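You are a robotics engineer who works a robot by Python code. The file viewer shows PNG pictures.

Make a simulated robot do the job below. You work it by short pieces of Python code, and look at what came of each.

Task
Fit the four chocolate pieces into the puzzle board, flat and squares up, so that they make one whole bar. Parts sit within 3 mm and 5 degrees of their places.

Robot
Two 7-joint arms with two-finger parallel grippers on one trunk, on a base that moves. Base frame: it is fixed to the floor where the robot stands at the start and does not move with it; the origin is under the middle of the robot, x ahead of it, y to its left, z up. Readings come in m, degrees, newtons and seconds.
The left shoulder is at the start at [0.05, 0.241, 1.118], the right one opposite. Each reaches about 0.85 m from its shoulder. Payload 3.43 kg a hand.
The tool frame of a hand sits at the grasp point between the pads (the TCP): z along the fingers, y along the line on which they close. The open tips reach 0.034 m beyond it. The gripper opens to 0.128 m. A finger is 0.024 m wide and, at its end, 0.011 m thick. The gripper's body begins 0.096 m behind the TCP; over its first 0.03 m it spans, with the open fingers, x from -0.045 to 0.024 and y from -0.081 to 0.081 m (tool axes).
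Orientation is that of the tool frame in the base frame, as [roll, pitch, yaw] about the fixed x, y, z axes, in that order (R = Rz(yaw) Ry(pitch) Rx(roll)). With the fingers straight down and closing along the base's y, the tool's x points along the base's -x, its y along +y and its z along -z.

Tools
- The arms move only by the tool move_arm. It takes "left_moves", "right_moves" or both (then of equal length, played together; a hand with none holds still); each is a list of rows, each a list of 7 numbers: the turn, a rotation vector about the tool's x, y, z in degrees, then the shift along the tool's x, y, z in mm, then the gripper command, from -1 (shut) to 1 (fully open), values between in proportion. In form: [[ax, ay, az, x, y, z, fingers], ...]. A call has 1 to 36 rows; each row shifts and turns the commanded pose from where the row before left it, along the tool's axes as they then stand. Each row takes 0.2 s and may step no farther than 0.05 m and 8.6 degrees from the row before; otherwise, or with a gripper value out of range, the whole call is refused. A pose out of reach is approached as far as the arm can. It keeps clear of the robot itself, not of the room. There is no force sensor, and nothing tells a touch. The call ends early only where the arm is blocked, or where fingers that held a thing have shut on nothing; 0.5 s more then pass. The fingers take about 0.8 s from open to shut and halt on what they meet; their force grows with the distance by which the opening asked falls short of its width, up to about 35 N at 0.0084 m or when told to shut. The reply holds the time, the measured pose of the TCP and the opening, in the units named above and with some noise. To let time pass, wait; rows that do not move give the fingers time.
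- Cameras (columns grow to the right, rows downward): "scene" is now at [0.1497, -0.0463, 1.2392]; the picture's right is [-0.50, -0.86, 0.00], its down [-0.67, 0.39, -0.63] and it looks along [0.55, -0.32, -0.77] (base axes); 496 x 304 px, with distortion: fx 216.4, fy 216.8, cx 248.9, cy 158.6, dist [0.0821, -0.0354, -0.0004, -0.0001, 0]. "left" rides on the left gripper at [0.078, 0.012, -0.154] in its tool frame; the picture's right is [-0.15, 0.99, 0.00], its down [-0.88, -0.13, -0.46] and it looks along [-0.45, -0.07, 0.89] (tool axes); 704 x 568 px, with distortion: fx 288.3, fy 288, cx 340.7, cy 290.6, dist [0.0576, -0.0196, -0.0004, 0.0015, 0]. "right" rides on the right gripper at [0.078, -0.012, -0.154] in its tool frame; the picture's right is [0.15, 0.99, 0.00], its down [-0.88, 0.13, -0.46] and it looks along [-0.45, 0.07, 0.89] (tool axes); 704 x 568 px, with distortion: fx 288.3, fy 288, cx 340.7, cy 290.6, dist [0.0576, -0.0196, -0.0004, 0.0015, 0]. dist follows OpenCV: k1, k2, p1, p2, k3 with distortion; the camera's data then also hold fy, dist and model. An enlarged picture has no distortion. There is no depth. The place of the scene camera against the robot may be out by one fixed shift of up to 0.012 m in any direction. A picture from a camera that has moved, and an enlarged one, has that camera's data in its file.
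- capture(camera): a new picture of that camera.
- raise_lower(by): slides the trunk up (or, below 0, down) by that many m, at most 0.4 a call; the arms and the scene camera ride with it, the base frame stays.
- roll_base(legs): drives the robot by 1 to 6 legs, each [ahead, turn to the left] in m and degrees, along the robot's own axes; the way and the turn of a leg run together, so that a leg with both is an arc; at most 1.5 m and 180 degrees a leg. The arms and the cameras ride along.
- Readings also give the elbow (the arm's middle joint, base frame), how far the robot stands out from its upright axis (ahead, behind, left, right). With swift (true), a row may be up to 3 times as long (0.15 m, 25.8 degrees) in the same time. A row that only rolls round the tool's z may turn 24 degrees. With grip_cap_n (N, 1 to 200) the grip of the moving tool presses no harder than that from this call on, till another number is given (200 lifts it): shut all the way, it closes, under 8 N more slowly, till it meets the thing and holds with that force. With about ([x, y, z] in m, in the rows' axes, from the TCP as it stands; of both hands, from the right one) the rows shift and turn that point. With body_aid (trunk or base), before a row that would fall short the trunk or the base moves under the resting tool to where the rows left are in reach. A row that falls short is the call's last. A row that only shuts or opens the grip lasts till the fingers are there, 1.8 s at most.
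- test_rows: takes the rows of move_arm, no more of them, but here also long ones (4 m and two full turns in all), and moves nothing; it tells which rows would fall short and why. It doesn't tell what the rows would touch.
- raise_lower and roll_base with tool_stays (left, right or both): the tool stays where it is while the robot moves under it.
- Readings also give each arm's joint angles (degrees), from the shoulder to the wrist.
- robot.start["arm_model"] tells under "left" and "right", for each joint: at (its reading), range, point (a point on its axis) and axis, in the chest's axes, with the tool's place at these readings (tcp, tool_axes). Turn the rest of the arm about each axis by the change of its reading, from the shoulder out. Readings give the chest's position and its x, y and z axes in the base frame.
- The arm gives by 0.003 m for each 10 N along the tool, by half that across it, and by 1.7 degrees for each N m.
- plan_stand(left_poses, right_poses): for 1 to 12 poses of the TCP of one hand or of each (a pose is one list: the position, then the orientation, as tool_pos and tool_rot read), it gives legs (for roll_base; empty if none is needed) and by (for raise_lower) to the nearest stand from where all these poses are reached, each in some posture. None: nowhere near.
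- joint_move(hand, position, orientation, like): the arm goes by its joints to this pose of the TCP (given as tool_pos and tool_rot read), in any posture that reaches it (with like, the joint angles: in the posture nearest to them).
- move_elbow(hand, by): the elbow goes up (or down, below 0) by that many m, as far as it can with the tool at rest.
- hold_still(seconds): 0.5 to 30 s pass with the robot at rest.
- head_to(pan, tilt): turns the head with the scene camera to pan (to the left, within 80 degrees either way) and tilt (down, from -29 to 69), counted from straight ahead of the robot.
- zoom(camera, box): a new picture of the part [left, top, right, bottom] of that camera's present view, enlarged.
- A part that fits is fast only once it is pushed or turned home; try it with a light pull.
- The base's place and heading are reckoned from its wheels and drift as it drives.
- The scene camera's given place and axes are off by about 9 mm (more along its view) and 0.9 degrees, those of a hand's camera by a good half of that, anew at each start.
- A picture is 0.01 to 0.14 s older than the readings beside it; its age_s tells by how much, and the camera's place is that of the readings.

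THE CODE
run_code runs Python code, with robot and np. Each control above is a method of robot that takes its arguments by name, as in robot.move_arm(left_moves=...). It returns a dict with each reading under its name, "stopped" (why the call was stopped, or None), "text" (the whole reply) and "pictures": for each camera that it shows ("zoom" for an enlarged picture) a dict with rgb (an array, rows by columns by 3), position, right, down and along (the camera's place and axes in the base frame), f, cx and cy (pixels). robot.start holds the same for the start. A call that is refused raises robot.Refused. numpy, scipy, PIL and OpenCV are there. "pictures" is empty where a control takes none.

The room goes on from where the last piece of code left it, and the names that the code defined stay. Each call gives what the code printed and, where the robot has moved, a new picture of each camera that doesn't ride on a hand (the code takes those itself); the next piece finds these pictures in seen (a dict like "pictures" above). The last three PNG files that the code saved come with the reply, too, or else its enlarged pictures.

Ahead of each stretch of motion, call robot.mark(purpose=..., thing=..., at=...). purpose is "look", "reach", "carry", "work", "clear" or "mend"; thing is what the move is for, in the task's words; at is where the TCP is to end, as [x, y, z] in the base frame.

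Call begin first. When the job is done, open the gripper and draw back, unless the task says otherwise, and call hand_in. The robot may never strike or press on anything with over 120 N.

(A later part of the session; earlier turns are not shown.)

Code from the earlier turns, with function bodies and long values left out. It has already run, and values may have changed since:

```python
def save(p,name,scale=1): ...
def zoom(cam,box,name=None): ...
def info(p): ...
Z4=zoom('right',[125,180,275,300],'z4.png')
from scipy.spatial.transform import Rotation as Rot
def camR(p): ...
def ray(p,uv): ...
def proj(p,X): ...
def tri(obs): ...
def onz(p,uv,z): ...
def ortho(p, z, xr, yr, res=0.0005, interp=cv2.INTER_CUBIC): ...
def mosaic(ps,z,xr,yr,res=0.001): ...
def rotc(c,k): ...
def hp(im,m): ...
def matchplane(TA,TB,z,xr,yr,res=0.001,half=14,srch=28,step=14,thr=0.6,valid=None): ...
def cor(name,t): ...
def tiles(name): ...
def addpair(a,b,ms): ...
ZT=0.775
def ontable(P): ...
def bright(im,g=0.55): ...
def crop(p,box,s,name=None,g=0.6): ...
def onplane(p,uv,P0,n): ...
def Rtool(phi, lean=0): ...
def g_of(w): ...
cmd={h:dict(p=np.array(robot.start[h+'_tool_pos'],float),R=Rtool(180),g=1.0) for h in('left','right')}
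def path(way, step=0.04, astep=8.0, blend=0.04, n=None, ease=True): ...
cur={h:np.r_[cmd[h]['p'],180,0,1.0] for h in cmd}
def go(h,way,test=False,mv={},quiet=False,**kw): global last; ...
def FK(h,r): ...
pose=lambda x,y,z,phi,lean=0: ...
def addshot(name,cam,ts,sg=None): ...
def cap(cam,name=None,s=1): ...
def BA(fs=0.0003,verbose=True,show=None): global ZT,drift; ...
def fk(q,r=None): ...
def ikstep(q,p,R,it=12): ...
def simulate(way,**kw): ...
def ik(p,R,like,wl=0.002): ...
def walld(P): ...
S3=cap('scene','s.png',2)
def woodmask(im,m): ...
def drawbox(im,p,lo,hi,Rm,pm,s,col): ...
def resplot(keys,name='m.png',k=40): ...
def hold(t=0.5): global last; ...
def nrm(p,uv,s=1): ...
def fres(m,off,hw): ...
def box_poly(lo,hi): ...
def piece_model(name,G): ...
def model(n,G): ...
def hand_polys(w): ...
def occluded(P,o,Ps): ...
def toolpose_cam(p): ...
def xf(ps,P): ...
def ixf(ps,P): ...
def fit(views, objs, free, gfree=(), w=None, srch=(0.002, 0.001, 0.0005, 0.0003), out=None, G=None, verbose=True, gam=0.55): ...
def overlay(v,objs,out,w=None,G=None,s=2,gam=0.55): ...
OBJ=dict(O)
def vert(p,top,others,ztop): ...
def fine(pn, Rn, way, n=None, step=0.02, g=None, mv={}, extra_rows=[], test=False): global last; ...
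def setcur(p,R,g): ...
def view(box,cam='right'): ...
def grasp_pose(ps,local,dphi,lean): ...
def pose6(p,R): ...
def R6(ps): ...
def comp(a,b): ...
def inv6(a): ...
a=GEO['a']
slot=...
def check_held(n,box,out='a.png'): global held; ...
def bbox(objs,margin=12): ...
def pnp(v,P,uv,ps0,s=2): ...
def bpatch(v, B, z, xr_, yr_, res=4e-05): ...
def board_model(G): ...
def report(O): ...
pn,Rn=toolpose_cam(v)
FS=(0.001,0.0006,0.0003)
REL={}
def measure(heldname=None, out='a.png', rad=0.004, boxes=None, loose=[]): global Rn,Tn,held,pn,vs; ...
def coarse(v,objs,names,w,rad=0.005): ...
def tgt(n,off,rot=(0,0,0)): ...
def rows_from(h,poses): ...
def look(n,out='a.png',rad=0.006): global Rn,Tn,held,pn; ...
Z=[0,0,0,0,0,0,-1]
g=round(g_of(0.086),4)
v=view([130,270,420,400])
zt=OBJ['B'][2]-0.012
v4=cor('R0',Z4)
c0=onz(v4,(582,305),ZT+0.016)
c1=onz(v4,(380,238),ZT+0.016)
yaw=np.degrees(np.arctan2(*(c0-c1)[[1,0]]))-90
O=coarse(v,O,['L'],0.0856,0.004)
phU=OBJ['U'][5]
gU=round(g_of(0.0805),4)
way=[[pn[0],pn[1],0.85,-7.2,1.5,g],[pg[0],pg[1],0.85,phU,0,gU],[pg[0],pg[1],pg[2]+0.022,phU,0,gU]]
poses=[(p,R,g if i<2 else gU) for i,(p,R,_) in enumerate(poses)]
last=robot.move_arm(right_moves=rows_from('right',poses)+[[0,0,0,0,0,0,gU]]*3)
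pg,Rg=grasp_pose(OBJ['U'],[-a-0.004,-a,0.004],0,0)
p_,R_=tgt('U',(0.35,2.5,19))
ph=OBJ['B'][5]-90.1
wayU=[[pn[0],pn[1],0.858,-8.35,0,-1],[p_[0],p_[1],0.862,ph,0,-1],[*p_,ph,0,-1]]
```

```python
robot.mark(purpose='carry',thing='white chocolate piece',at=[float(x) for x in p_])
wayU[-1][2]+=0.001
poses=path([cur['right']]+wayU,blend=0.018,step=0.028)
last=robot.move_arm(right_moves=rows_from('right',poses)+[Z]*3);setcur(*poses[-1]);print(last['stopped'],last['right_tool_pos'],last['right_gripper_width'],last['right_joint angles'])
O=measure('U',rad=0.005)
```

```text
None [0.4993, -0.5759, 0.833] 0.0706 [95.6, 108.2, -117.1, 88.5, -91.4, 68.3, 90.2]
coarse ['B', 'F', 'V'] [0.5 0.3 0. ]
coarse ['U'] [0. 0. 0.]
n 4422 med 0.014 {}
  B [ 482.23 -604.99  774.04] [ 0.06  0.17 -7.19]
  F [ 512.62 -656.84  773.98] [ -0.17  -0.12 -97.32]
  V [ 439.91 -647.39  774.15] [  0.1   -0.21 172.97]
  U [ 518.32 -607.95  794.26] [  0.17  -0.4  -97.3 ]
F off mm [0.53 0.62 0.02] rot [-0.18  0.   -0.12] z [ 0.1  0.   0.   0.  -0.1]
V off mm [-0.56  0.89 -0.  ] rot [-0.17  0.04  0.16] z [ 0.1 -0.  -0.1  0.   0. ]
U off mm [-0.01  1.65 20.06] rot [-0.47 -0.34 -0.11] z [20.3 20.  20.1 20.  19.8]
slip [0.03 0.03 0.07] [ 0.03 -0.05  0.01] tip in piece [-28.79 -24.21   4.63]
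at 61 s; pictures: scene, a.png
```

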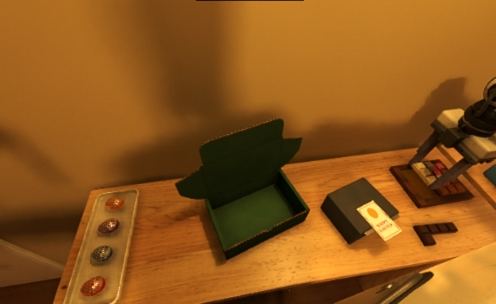

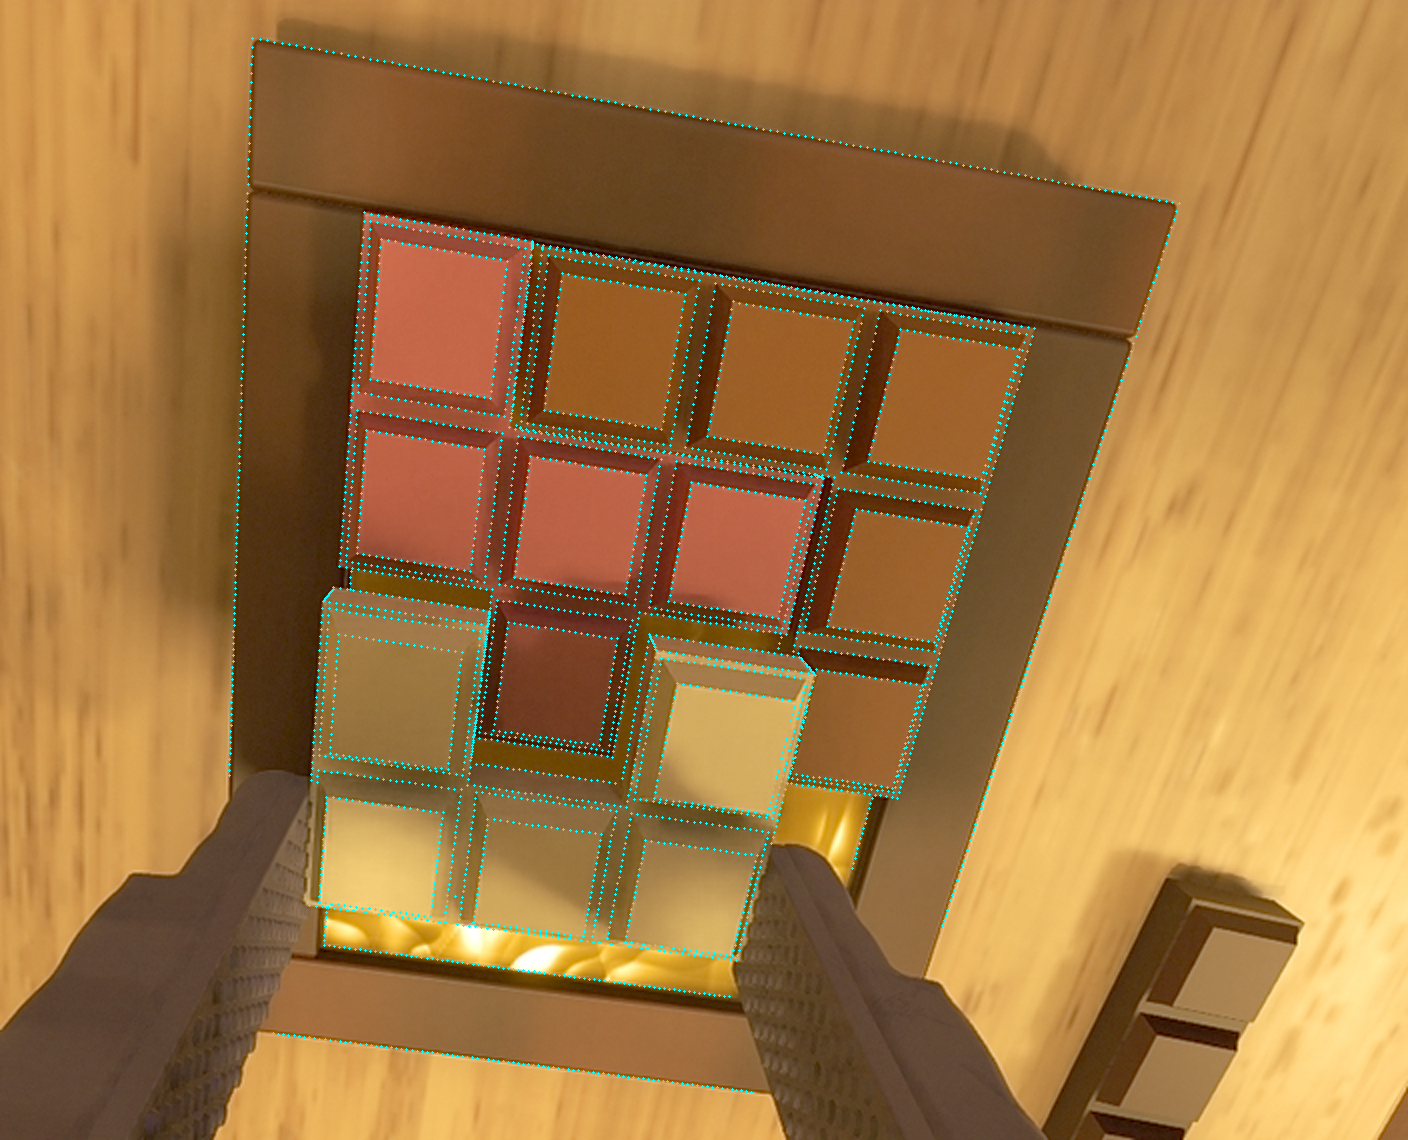

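```python
way=[tgt('U',(0.5,2.2,12.2),(-0.2,-0.1,-0.12))]
fine(pn,Rn,way,n=2,extra_rows=[Z]*2)
O=measure('U',out=None);save(np.zeros((8,8,3),np.uint8),'n.png')
```

```text
4 rows t 62.3 stopped None asked [ 0.6992  0.2911 -7.7897] read [ 1.3  0.7 -9. ] pos [0.5006, -0.5752, 0.824] [179.9, -0.1, -97.3] w 0.0706 elbow [0.2306, -0.5206, 1.1804]
coarse ['B', 'F', 'V'] [0.1 0.9 1. ]
coarse ['U'] [0. 0. 0.]
n 4350 med 0.015 {}
  B [ 482.33 -604.    774.69] [ 0.12  0.21 -7.31]
  F [ 512.6  -655.92  774.56] [ -0.26  -0.06 -97.43]
  V [ 439.93 -646.33  774.83] [  0.06  -0.25 172.86]
  U [ 519.52 -606.15  786.59] [  0.06  -0.28 -97.36]
F off mm [0.52 0.61 0.05] rot [-0.18  0.05 -0.12] z [ 0.1  0.   0.1  0.1 -0. ]
V off mm [-0.56  0.88  0.05] rot [-0.18  0.04  0.16] z [ 0.1  0.  -0.   0.1  0.1]
U off mm [ 0.97  2.64 11.82] rot [-0.39 -0.27 -0.05] z [12.  11.8 11.9 11.7 11.6]
slip [-0.01 -0.01 -0.01] [-0.    0.05 -0.01] tip in piece [-28.79 -24.21   4.61]
at 62 s; pictures: scene, n.png
```

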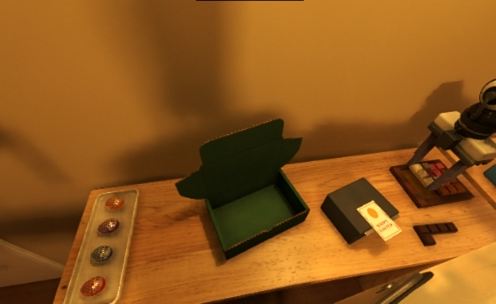

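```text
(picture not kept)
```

```python
way=[tgt('U',(0.6,2.4,11.3),(-0.3,-0.2,-0.08)),tgt('U',(0.55,2.2,7.8),(-0.3,-0.2,-0.08))]
fine(pn,Rn,way,n=3,extra_rows=[Z]*2)
O=measure('U',out=None);save(np.zeros((8,8,3),np.uint8),'n.png')
```

```text
5 rows t 63.5 stopped None asked [-0.441  -0.4431 -3.9911] read [ 0.4  0.3 -4.5] pos [0.501, -0.5749, 0.8195] [179.2, 0.0, -97.3] w 0.0706 elbow [0.2367, -0.5223, 1.1817]
coarse ['B', 'F', 'V'] [-0.1 -0.4 -1. ]
coarse ['U'] [0. 0. 0.]
n 4290 med 0.014 {}
  B [ 482.   -604.39  773.76] [ 0.08  0.25 -7.22]
  F [ 512.36 -656.25  773.67] [ -0.27  -0.04 -97.36]
  V [ 439.65 -646.77  773.99] [  0.06  -0.3  172.94]
  U [ 519.43 -606.45  780.28] [ -0.5   -0.21 -97.29]
F off mm [0.53 0.62 0.09] rot [-0.13  0.03 -0.14] z [0.1 0.1 0.1 0.1 0. ]
V off mm [-0.57  0.89  0.08] rot [-0.15  0.05  0.16] z [0.1 0.1 0.  0.1 0.1]
U off mm [1.22 2.7  6.7 ] rot [-0.29  0.25 -0.08] z [6.7 6.9 6.5 6.7 6.8]
slip [-0.01 -0.   -0.05] [-0.03  0.02 -0.01] tip in piece [-28.77 -24.22   4.64]
at 64 s; pictures: scene, n.png
```

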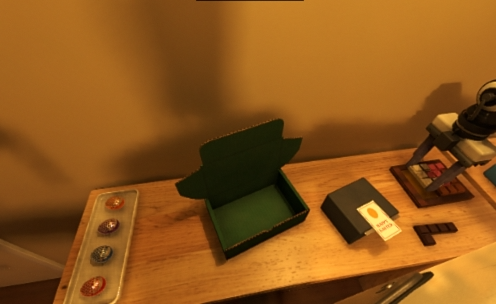

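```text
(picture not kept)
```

```python
way=[tgt('U',(0.35,1.2,6.9),(-0.15,0.1,-0.05)),tgt('U',(0.35,0.8,2.6),(-0.15,0.1,0)),tgt('U',(0.35,-0.9,2.2),(-0.15,0.1,0))]
fine(pn,Rn,way,n=6,extra_rows=[Z]*2)
O=measure('U',loose=['F','V'])
```

```text
8 rows t 65.2 stopped None asked [-1.4636 -3.5337 -4.4675] read [-3.  -3.8 -2.9] pos [0.498, -0.5787, 0.8166] [179.9, 0.5, -97.4] w 0.0706 elbow [0.2359, -0.5218, 1.1812]
coarse ['B', 'F', 'V'] [ 0.1 -2.2  1. ]
coarse ['F'] [-0.2 -0.2  0. ]
coarse ['V'] [0. 0. 0.]
coarse ['U'] [0. 0. 0.]
n 4177 med 0.015 {}
  B [ 482.17 -605.99  774.39] [-0.02  0.14 -7.24]
  F [ 512.14 -658.78  774.52] [ -0.13  -0.18 -97.5 ]
  V [ 439.62 -648.59  774.67] [  0.17  -0.15 172.39]
  U [ 517.95 -611.14  777.64] [  0.17   0.27 -97.33]
F off mm [ 0.33 -0.3   0.14] rot [-0.16 -0.   -0.26] z [0.2 0.1 0.1 0.1 0.1]
V off mm [-0.59  0.5   0.14] rot [-0.15  0.01 -0.38] z [0.2 0.1 0.1 0.2 0.2]
U off mm [ 0.   -0.57  3.28] rot [ 0.29 -0.3  -0.09] z [3.3 3.1 3.5 3.3 3.2]
slip [-0.02 -0.01 -0.02] [ 0.02  0.07 -0.  ] tip in piece [-28.76 -24.21   4.63]
at 65 s; pictures: scene, a.png
```

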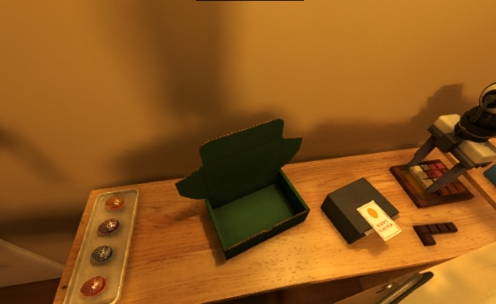

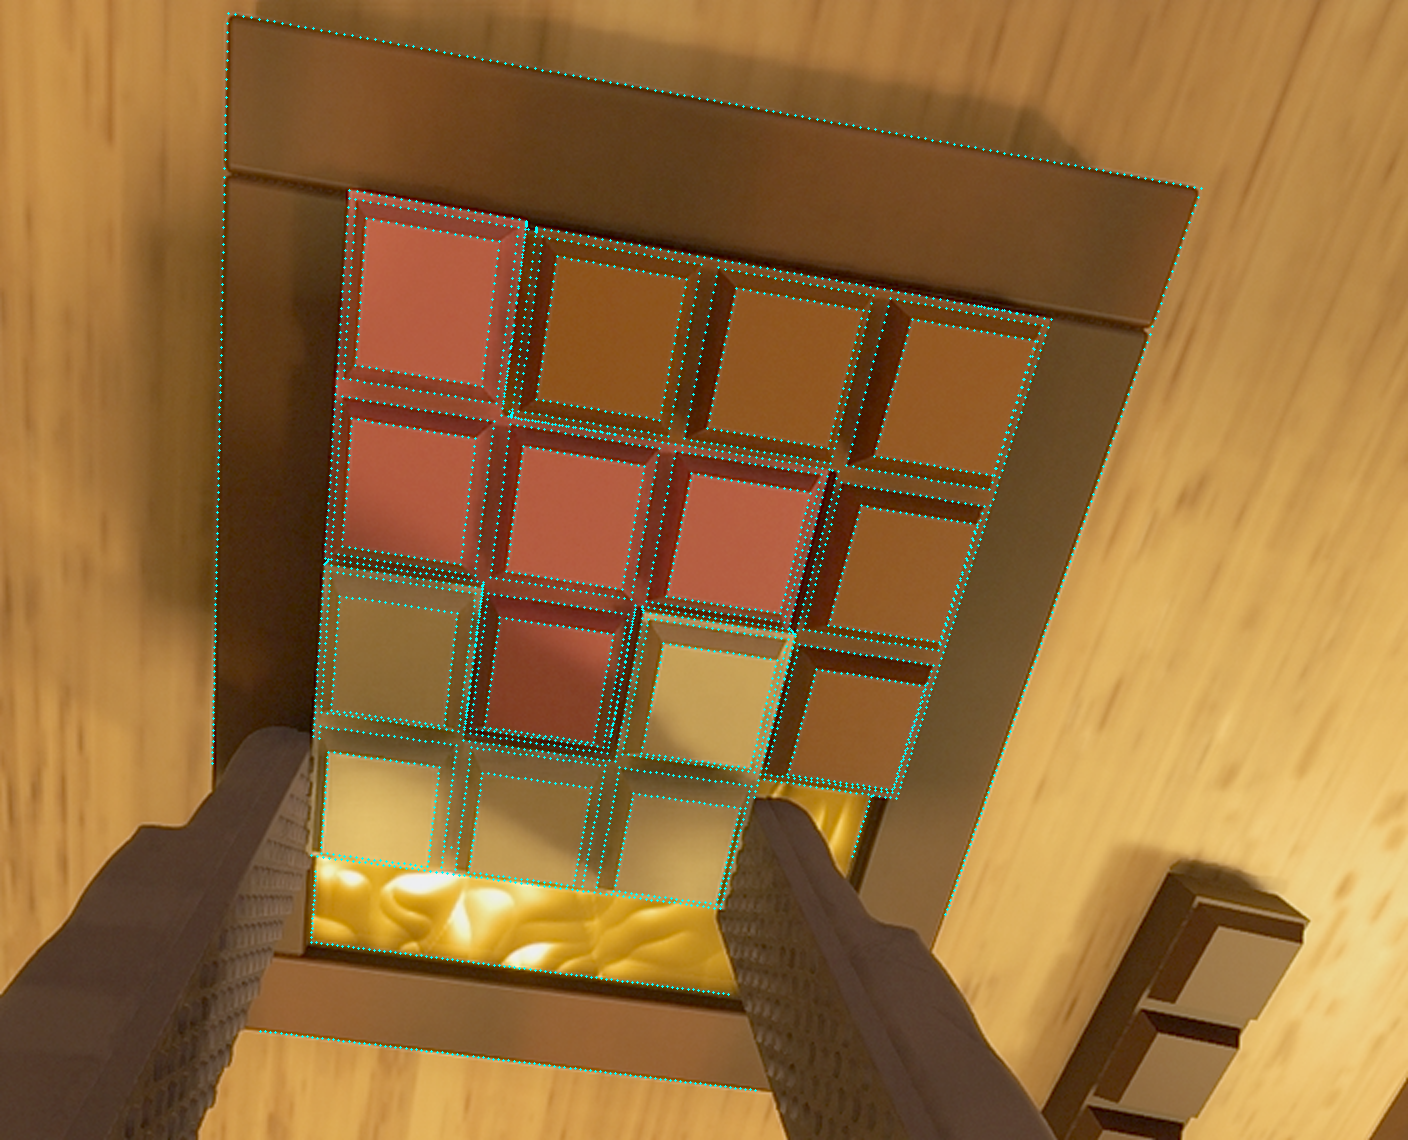

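```python
robot.mark(purpose='clear',thing='white chocolate piece',at=[float(x) for x in pn])
g=round(g_of(0.081),4);last=robot.move_arm(right_moves=[[0,0,0,0,0,1.2,-1],[0,0,0,0,0,0,g]]);cmd['right']['g']=g;print(last['stopped'],last['right_gripper_width'],last['time'])
REL['U']=slot['U']+[0,-0.0005,0,0,0,0]
O=measure(loose=['U'])
pg,Rg=grasp_pose(OBJ['L'],[-0.002,-1.5*a,0.004],0,0);gL=round(g_of(0.110),4);phL=OBJ['L'][5]
setcur(pn,Rtool(-97.35,0.3),g)
way=[[pn[0],pn[1],0.862,-97.35,0.3,g],[pg[0]+0.005,pg[1]-0.005,0.862,phL,0,gL],[pg[0],pg[1],pg[2]+0.022,phL,0,gL]]
go('right',way,test=True,blend=0.02,step=0.035);print(pg)
S_=cor('S3',S3);print('card holder',[onz(S_,(u/2,v/2),0.837) for u,v in((795,428),(803,462),(725,357))])
```

```text
None 0.0805 66.1
coarse ['B', 'F', 'V', 'U'] [0.5 2.3 0. ]
coarse ['U'] [-0.2 -0.4  1. ]
n 4117 med 0.015 {}
  B [ 482.91 -603.53  774.72] [ 0.04  0.18 -7.23]
  F [ 512.59 -656.32  774.76] [ -0.19  -0.16 -97.12]
  V [ 440.29 -646.58  775.01] [  0.15  -0.18 172.45]
  U [ 518.34 -608.9   774.72] [ -0.19   0.02 -97.01]
F off mm [-0.11 -0.45  0.11] rot [-0.2   0.01  0.1 ] z [0.2 0.1 0.1 0.1 0. ]
V off mm [-0.62  0.07  0.16] rot [-0.19 -0.01 -0.33] z [0.2 0.1 0.  0.2 0.2]
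U off mm [-0.39 -0.95  0.12] rot [-0.02  0.    0.21] z [0.1 0.1 0.1 0.1 0.1]
15 every row is in reach
[ 0.3674 -0.5131  0.7988]
card holder [array([ 0.4116, -0.3964,  0.837 ]), array([ 0.377 , -0.3763,  0.837 ]), array([ 0.5172, -0.3822,  0.837 ])]
at 66 s; pictures: scene, a.png
```

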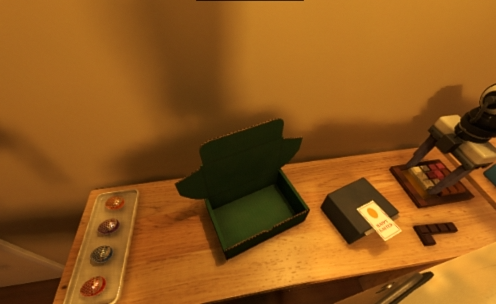

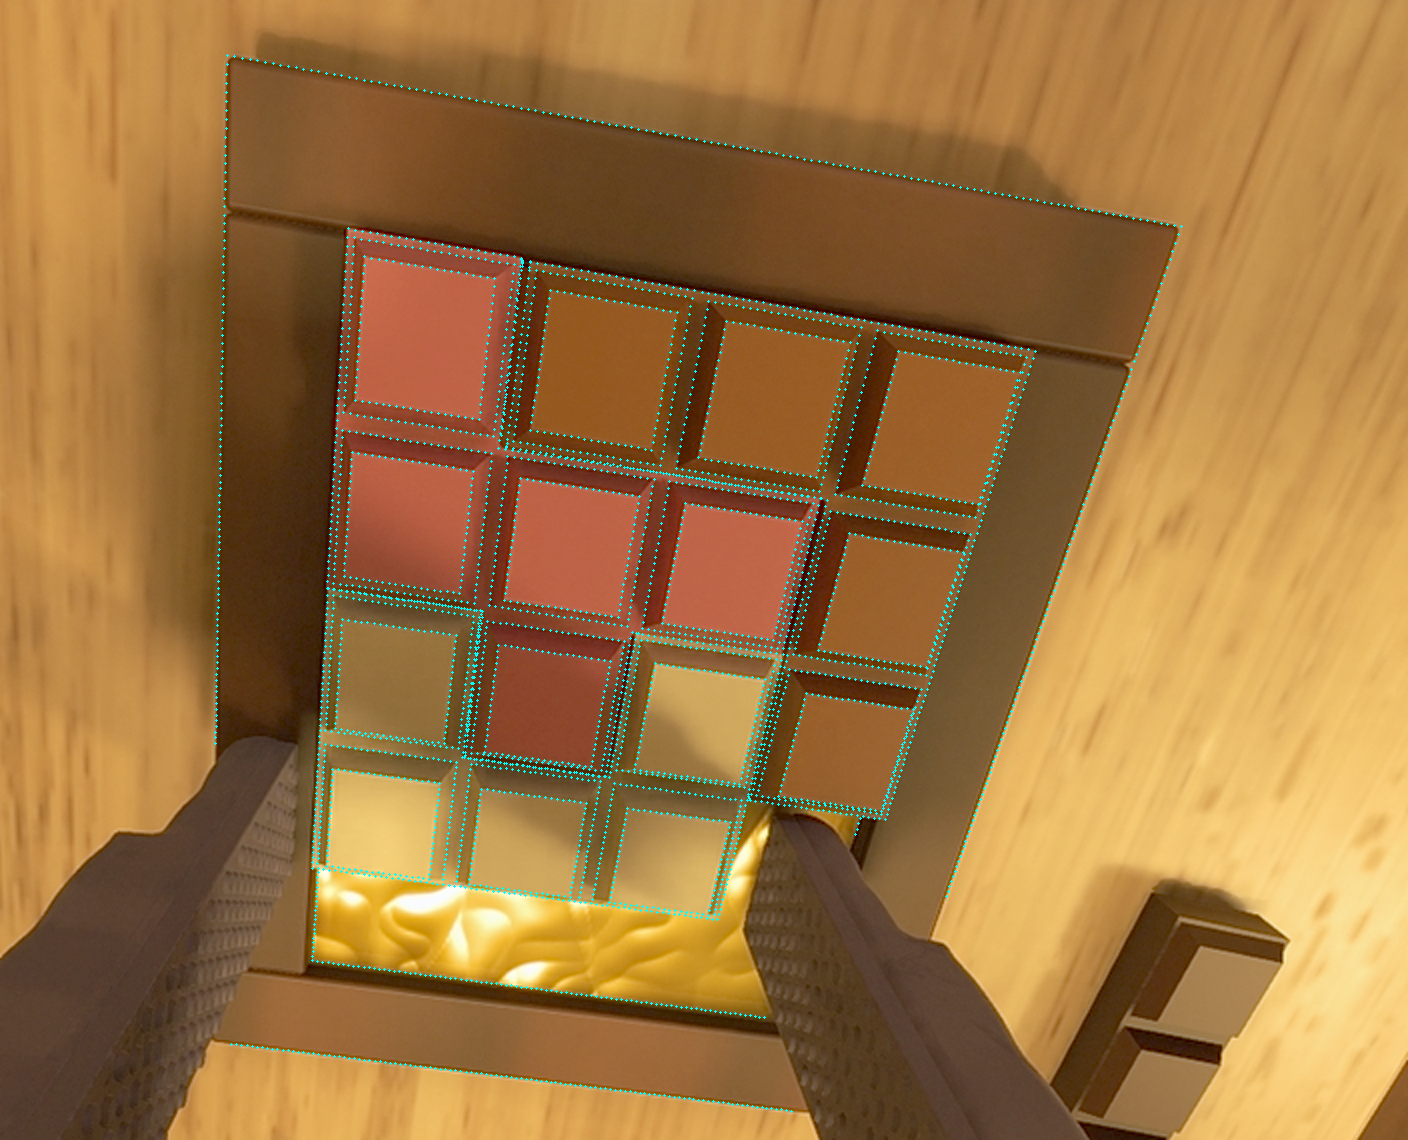

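```python
robot.mark(purpose='reach',thing='dark chocolate piece',at=[float(x) for x in pg])
poses=path([cur['right']]+way,blend=0.02,step=0.035)
poses=[(p,R,g if i<2 else gL) for i,(p,R,_) in enumerate(poses)]
last=robot.move_arm(right_moves=rows_from('right',poses)+[[0,0,0,0,0,0,gL]]*3);setcur(*poses[-1]);print(last['stopped'],last['right_tool_pos'],last['right_gripper_width'],last['right_joint angles'])
look('L')
```

```text
None [0.3691, -0.512, 0.8203] 0.1094 [89.9, 131.8, -118.1, 115.9, -103.2, 64.9, 10.5]
coarse ['L'] [-1.7  0.   0. ]
n 926 med 0.011 {}
  L [ 374.97 -478.    760.8 ] [ -0.11   0.   -11.5 ]
tip in piece [ -0.502  -36.2529  25.8697] [-179.965     0.0153   -0.0495]
at 70 s; pictures: scene, a.png
```

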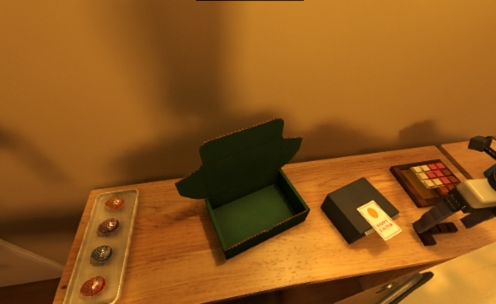

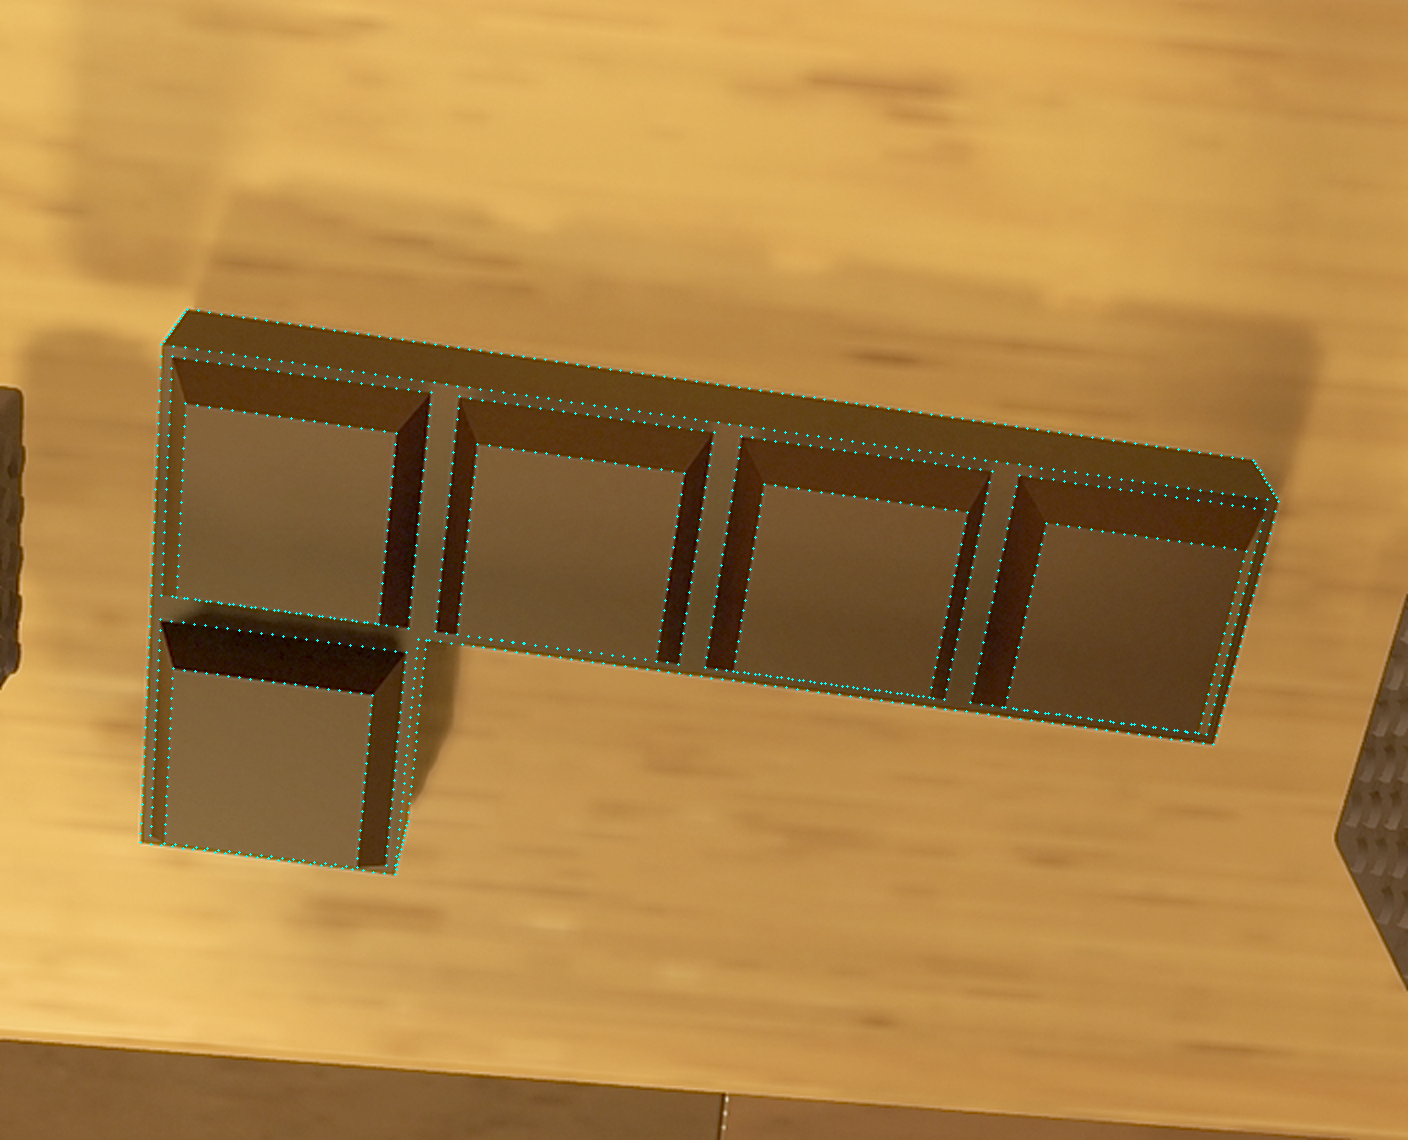

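```python
pg,Rg=grasp_pose(OBJ['L'],[-0.002,-1.5*a,0.004],0,0)
robot.mark(purpose='reach',thing='dark chocolate piece',at=[float(x) for x in pg])
fine(pn,Rn,[(pg,Rg)],n=4,extra_rows=[[0,0,0,0,0,0,gL],Z],mv=dict(grip_cap_n=20))
look('L')
p_,R_=tgt('L',(-1.5,1.5,20));print(p_,R_.as_euler('xyz',degrees=True))
setcur(pn,Rtool(OBJ['L'][5],0),-1);ph=OBJ['B'][5]+90
wayL=[[pn[0],pn[1],0.858,OBJ['L'][5],0,-1],[p_[0],p_[1],0.862,ph,0,-1],[*p_,ph,0,-1]]
go('right',wayL,test=True,blend=0.018,step=0.028);
```

```text
6 rows t 72.4 stopped None asked [ -1.4638   0.3717 -21.8698] read [ -0.7  -0.9 -20.9] pos [0.3684, -0.5129, 0.7994] [179.9, 0.1, -11.5] w 0.0946 elbow [0.1067, -0.4915, 1.1855]
coarse ['L'] [ 3.3 -0.7  0. ]
n 861 med 0.011 {}
  L [ 378.12 -478.66  760.69] [ -0.08   0.07 -11.54]
tip in piece [ -2.7945 -36.1736   5.0306] [-179.996     0.051    -0.0627]
[ 0.4875 -0.5568  0.8338] [-179.8127    0.0106   82.7115]
17 every row is in reach
at 72 s; pictures: scene, a.png
```

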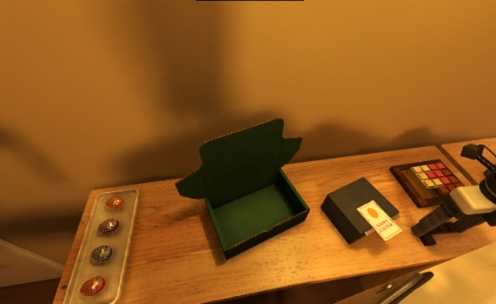

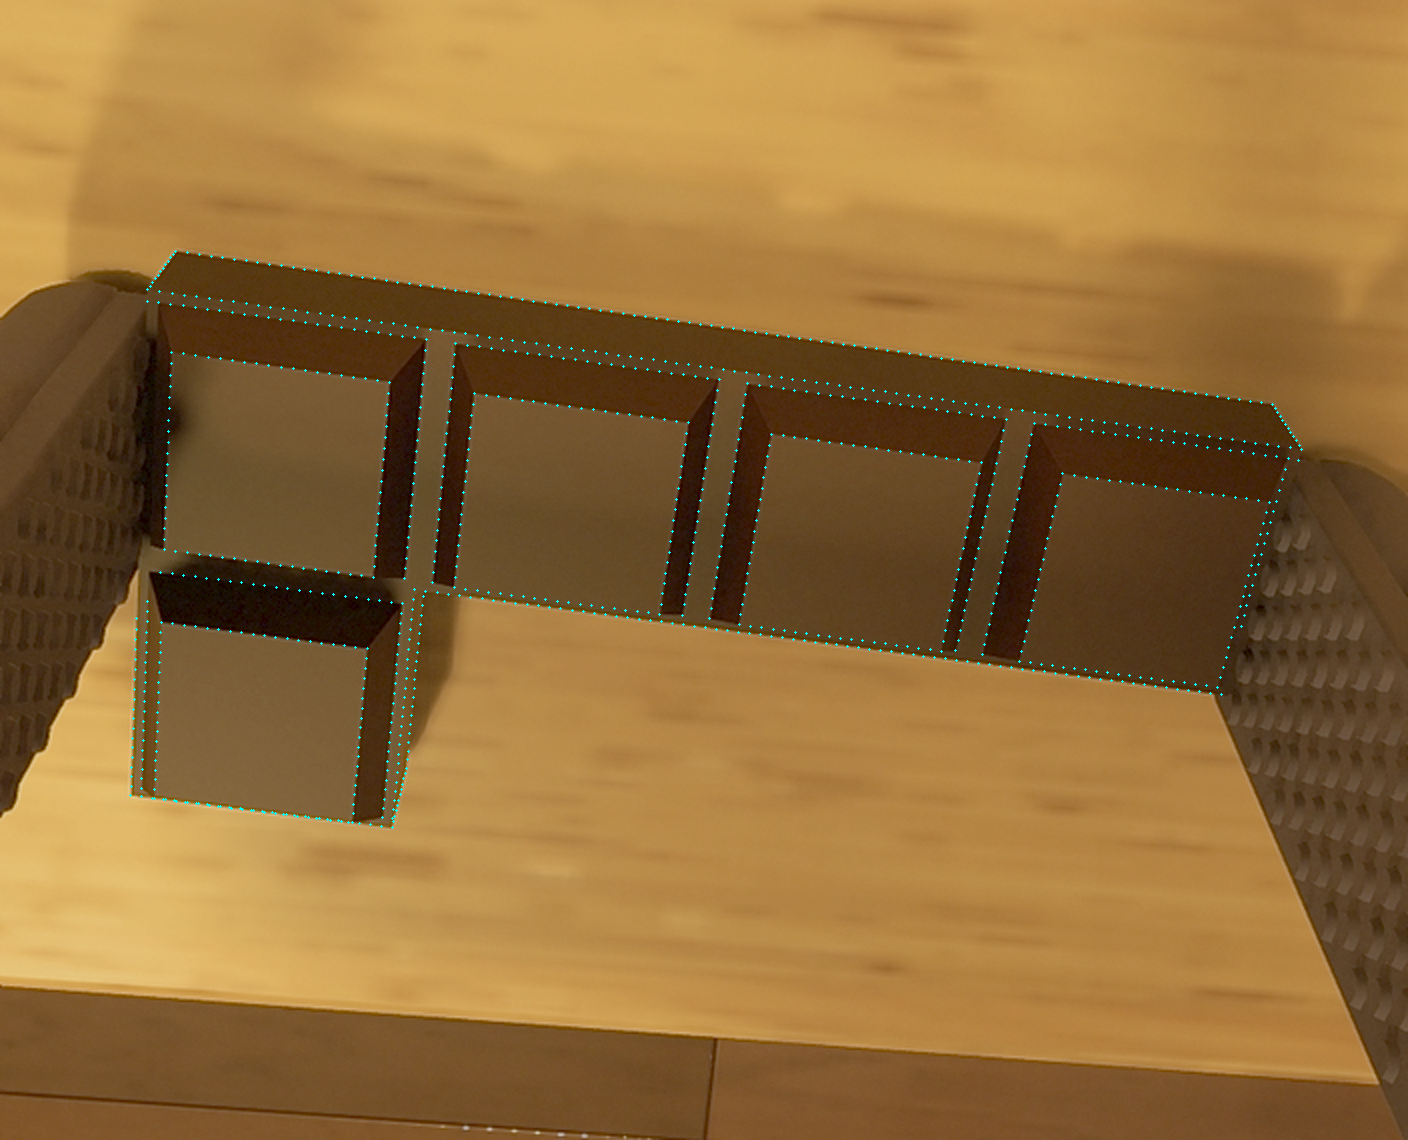

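```python
robot.mark(purpose='carry',thing='dark chocolate piece',at=[float(x) for x in p_])
poses=path([cur['right']]+wayL,blend=0.018,step=0.028)
last=robot.move_arm(right_moves=rows_from('right',poses)+[Z]*3);setcur(*poses[-1]);print(last['stopped'],last['right_tool_pos'],last['right_gripper_width'],last['right_joint angles'])
O=measure('L',rad=0.005)
```

```text
None [0.4868, -0.557, 0.8335] 0.0946 [88.5, 110.0, -112.6, 94.6, -91.5, 66.1, -86.0]
coarse ['B', 'F', 'V', 'U'] [ 0.3 -1.8  1. ]
coarse ['L'] [0. 0. 0.]
n 3919 med 0.012 {}
  B [ 483.   -605.64  774.94] [ 0.01 -0.31 -7.3 ]
  F [ 512.75 -658.68  775.22] [  0.19  -0.03 -97.23]
  V [ 440.49 -648.85  774.9 ] [  0.     0.23 172.35]
  U [ 518.6  -611.29  775.13] [  0.25   0.07 -97.07]
  L [ 451.77 -549.86  795.04] [-0.13 -0.18 82.74]
F off mm [ 0.06 -0.64  0.12] rot [-0.04  0.12  0.07] z [0.1 0.1 0.1 0.2 0.1]
V off mm [-0.43 -0.13  0.14] rot [-0.01  0.07 -0.35] z [0.2 0.2 0.1 0.1 0.1]
U off mm [-0.18 -1.17  0.03] rot [0.07 0.05 0.23] z [-0.   0.   0.   0.   0.1]
L off mm [-1.79  3.17 20.2 ] rot [0.17 0.17 0.04] z [20.3 20.2 20.2 20.1 20.2]
slip [ 0.   -0.03  0.03] [-0.04 -0.03  0.02] tip in piece [ -2.8  -36.15   4.97]
at 77 s; pictures: scene, a.png
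```

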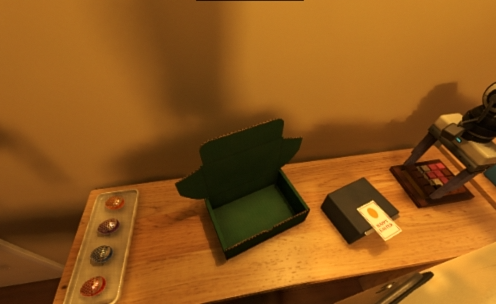

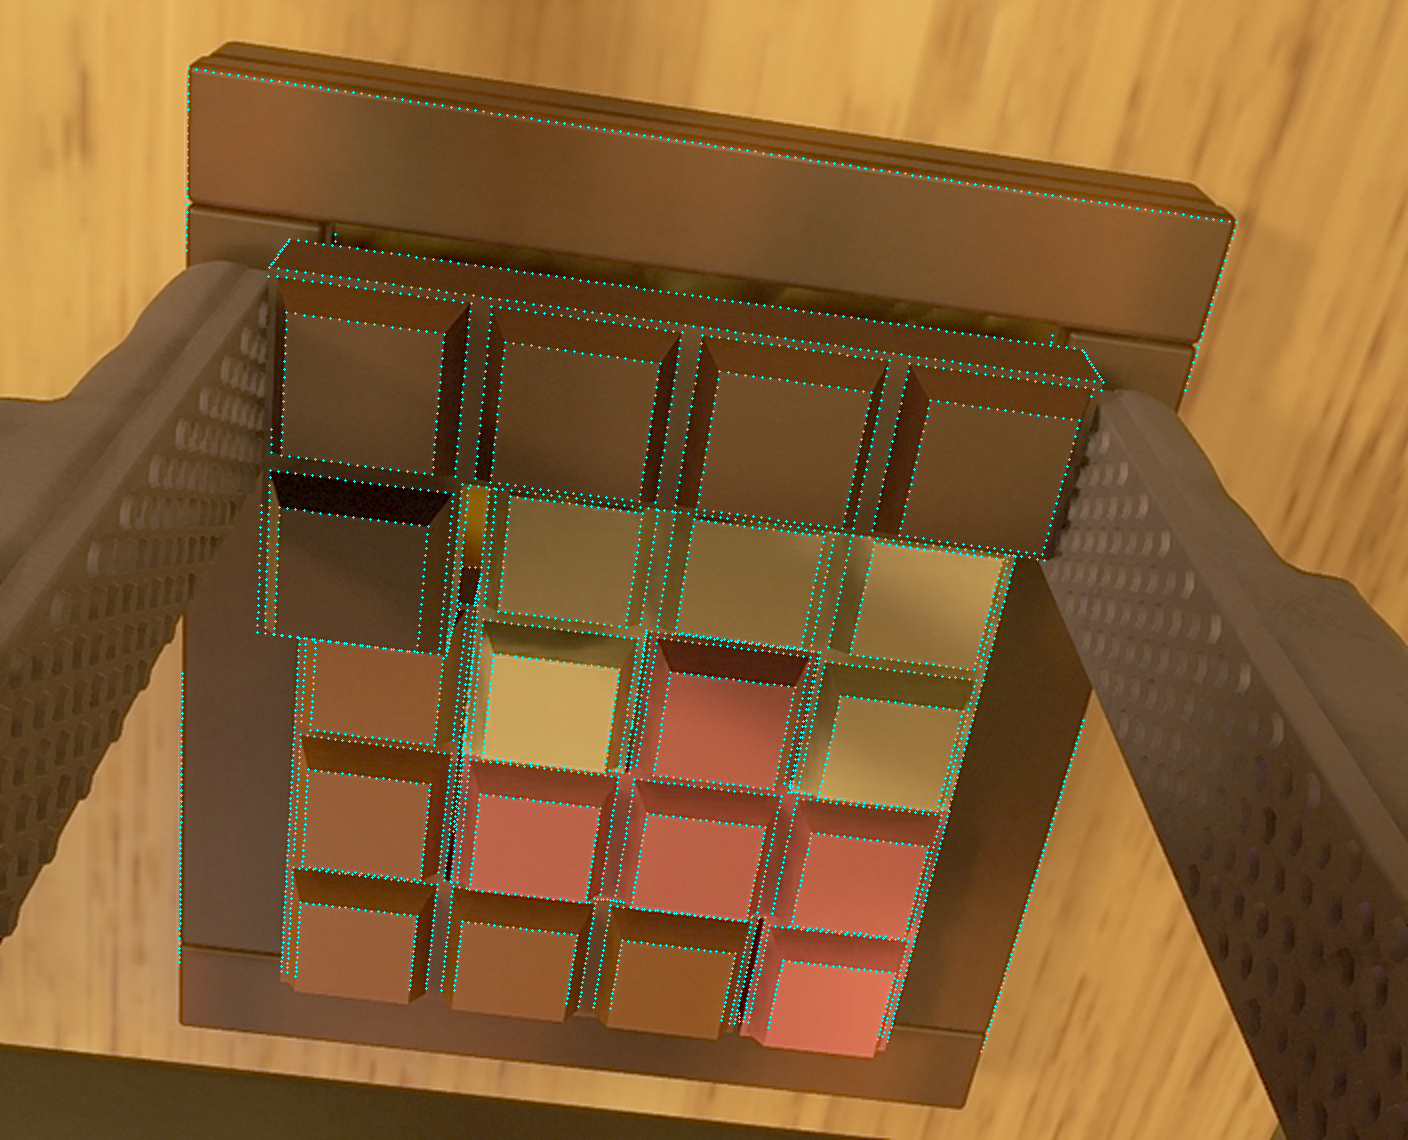

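```python
way=[tgt('L',(-1.3,1.5,10.0)),tgt('L',(-0.1,0.0,8.0))]
fine(pn,Rn,way,n=4,extra_rows=[Z]*3)
O=measure('L',out=None,loose=['U']);save(np.zeros((8,8,3),np.uint8),'n.png')
```

```text
7 rows t 78.0 stopped None asked [  1.2392  -3.2412 -12.1769] read [  0.6  -1.5 -12.2] pos [0.4874, -0.5585, 0.8213] [179.9, 0.4, 83.0] w 0.0946 elbow [0.2255, -0.5218, 1.1906]
coarse ['B', 'F', 'V', 'U'] [-0.   0.8 -1. ]
coarse ['U'] [ 0.  -0.2  0. ]
coarse ['L'] [0. 0. 0.]
n 3654 med 0.011 {}
  B [ 482.98 -605.16  773.61] [-0.01 -0.24 -7.21]
  F [ 512.82 -658.16  773.94] [  0.16  -0.06 -97.24]
  V [ 440.52 -648.42  773.66] [  0.03   0.2  172.45]
  U [ 518.61 -610.86  773.82] [  0.23   0.16 -97.26]
  L [ 451.71 -552.72  781.45] [-0.07  0.31 82.92]
F off mm [ 0.11 -0.61  0.18] rot [-0.05  0.08 -0.03] z [0.2 0.2 0.2 0.2 0.2]
V off mm [-0.45 -0.12  0.18] rot [-0.02  0.04 -0.34] z [0.2 0.2 0.2 0.2 0.2]
U off mm [-0.07 -1.16  0.11] rot [ 0.17  0.01 -0.06] z [0.1 0.1 0.1 0.1 0.1]
L off mm [-1.4  -0.04  7.95] rot [-0.3   0.16  0.13] z [8.  7.9 7.9 7.8 8.1]
slip [-0.01  0.    0.  ] [-0.    0.04  0.  ] tip in piece [ -2.8  -36.15   4.97]
at 78 s; pictures: scene, n.png
```

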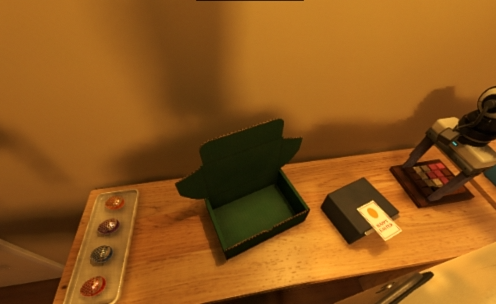

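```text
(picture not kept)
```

```python
way=[tgt('L',(-0.3,0.0,7.0),(-0.2,0.1,0.08))]
fine(pn,Rn,way,n=2,extra_rows=[Z]*2)
O=measure('L',out=None,loose=['U']);save(np.zeros((8,8,3),np.uint8),'n.png')
```

```text
4 rows t 78.9 stopped None asked [ 1.05   -0.1624 -0.9361] read [ 2.   0.2 -1.8] pos [0.4894, -0.5583, 0.8195] [179.9, 0.3, 82.9] w 0.0946 elbow [0.2211, -0.5211, 1.1917]
coarse ['B', 'F', 'V', 'U'] [-0.2 -0.1  1. ]
coarse ['U'] [0.3 0.  0. ]
coarse ['L'] [0. 0. 0.]
n 3680 med 0.011 {}
  B [ 482.61 -605.42  774.82] [-0.06 -0.12 -7.24]
  F [ 512.42 -658.48  775.12] [  0.05  -0.13 -97.29]
  V [ 440.13 -648.7   774.98] [  0.11   0.09 172.43]
  U [ 518.44 -611.12  774.96] [  0.09  -0.   -97.94]
  L [ 452.35 -552.9   781.72] [ 0.01  0.28 83.  ]
F off mm [ 0.12 -0.65  0.16] rot [-0.07  0.06 -0.05] z [0.2 0.1 0.2 0.2 0.1]
V off mm [-0.44 -0.16  0.16] rot [-0.04  0.02 -0.33] z [0.2 0.2 0.1 0.2 0.2]
U off mm [ 0.28 -0.85  0.09] rot [ 0.06  0.03 -0.7 ] z [0.1 0.1 0.1 0.1 0.1]
L off mm [-0.45  0.18  6.98] rot [-0.22  0.13  0.24] z [7.  7.  6.9 6.9 7.1]
slip [-0.   -0.   -0.01] [ 0.    0.02 -0.  ] tip in piece [ -2.79 -36.15   4.98]
at 79 s; pictures: scene, n.png
```

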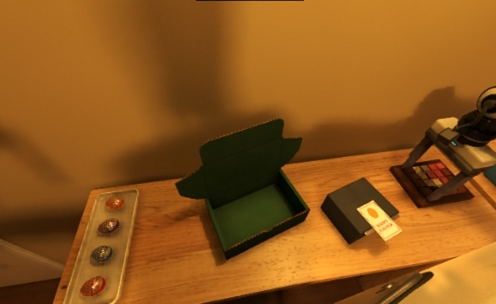

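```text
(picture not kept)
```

```python
way=[tgt('L',(-0.2,0.1,1.8),(-0.2,0.1,0.2))]
fine(pn,Rn,way,n=3,extra_rows=[Z]*2)
O=measure('L',out=None,loose=['U']);save(np.zeros((8,8,3),np.uint8),'n.png')
```

```text
5 rows t 80.0 stopped None asked [ 0.2262 -0.138  -5.1751] read [-0.4  1.3 -2.1] pos [0.489, -0.557, 0.8174] [179.1, 0.4, 82.9] w 0.0946 elbow [0.2242, -0.5183, 1.194]
coarse ['B', 'F', 'V', 'U'] [0.8 0.  0. ]
coarse ['U'] [ 0.8 -0.7  0. ]
coarse ['L'] [0. 0. 0.]
n 3529 med 0.012 {}
  B [ 483.45 -605.44  774.76] [ 0.02 -0.14 -7.23]
  F [ 513.29 -658.44  775.04] [  0.04  -0.03 -97.32]
  V [ 440.99 -648.71  774.88] [  0.03   0.08 172.43]
  U [ 519.4  -611.13  775.51] [ -2.53  -0.44 -98.03]
  L [ 454.24 -552.86  779.69] [-0.79  0.36 83.01]
F off mm [ 0.14 -0.58  0.22] rot [-0.06  0.1  -0.09] z [0.2 0.2 0.2 0.3 0.2]
V off mm [-0.44 -0.14  0.2 ] rot [-0.05  0.06 -0.34] z [0.2 0.2 0.2 0.2 0.2]
U off mm [ 0.45 -0.78  1.67] rot [-0.45  2.67 -0.81] z [0.7 2.9 0.5 1.6 2.7]
L off mm [0.59 0.4  5.36] rot [-0.38 -0.65  0.24] z [5.  5.3 5.5 5.8 5.2]
slip [0.01 0.01 0.03] [ 0.01 -0.06  0.  ] tip in piece [ -2.8  -36.15   4.96]
at 80 s; pictures: scene, n.png
```

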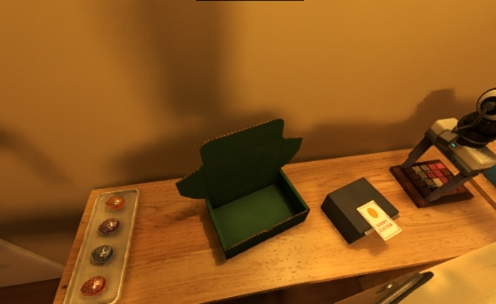

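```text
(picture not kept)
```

```python
robot.mark(purpose='mend',thing='dark chocolate piece',at=[float(x) for x in pn-[0.001,0,0.002]])
d=Rot.from_matrix(Rn).inv().apply(R6(OBJ['B']).apply([-0.9,-0.35,1.7]));print(d)
last=robot.move_arm(right_moves=[[0,0,0,*map(float,d/2),-1]]*2+[Z]*2);print(last['stopped'],last['right_tool_pos'],last['right_tool_rot'])
O=measure('L',loose=['U'])
```

```text
[-0.3611 -0.8824 -1.7069]
None [0.4899, -0.5601, 0.8193] [179.2, 0.1, 82.9]
coarse ['B', 'F', 'V', 'U'] [ 0.2 -0.2 -1. ]
coarse ['U'] [-0.2 -0.2  0. ]
coarse ['L'] [0. 0. 0.]
n 3478 med 0.011 {}
  B [ 483.74 -605.55  773.83] [ 0.11 -0.27 -7.36]
  F [ 513.47 -658.67  774.07] [  0.2    0.03 -97.5 ]
  V [ 441.18 -648.71  773.76] [ -0.07   0.23 172.29]
  U [ 519.66 -611.39  774.64] [ -2.35  -0.25 -97.98]
  L [ 454.89 -553.7   779.24] [-0.86  0.05 82.94]
F off mm [ 0.19 -0.61  0.16] rot [-0.09  0.07 -0.14] z [0.2 0.1 0.2 0.2 0.1]
V off mm [-0.43 -0.13  0.18] rot [-0.04  0.04 -0.35] z [0.2 0.2 0.2 0.2 0.2]
U off mm [ 0.4  -0.92  1.66] rot [-0.35  2.62 -0.62] z [0.6 2.8 0.5 1.6 2.7]
L off mm [ 0.95 -0.32  5.8 ] rot [-0.16 -0.59  0.3 ] z [5.5 5.7 6.  6.2 5.6]
slip [-0.02 -0.   -0.03] [-0.02  0.07  0.  ] tip in piece [ -2.79 -36.15   4.97]
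at 81 s; pictures: scene, a.png
```

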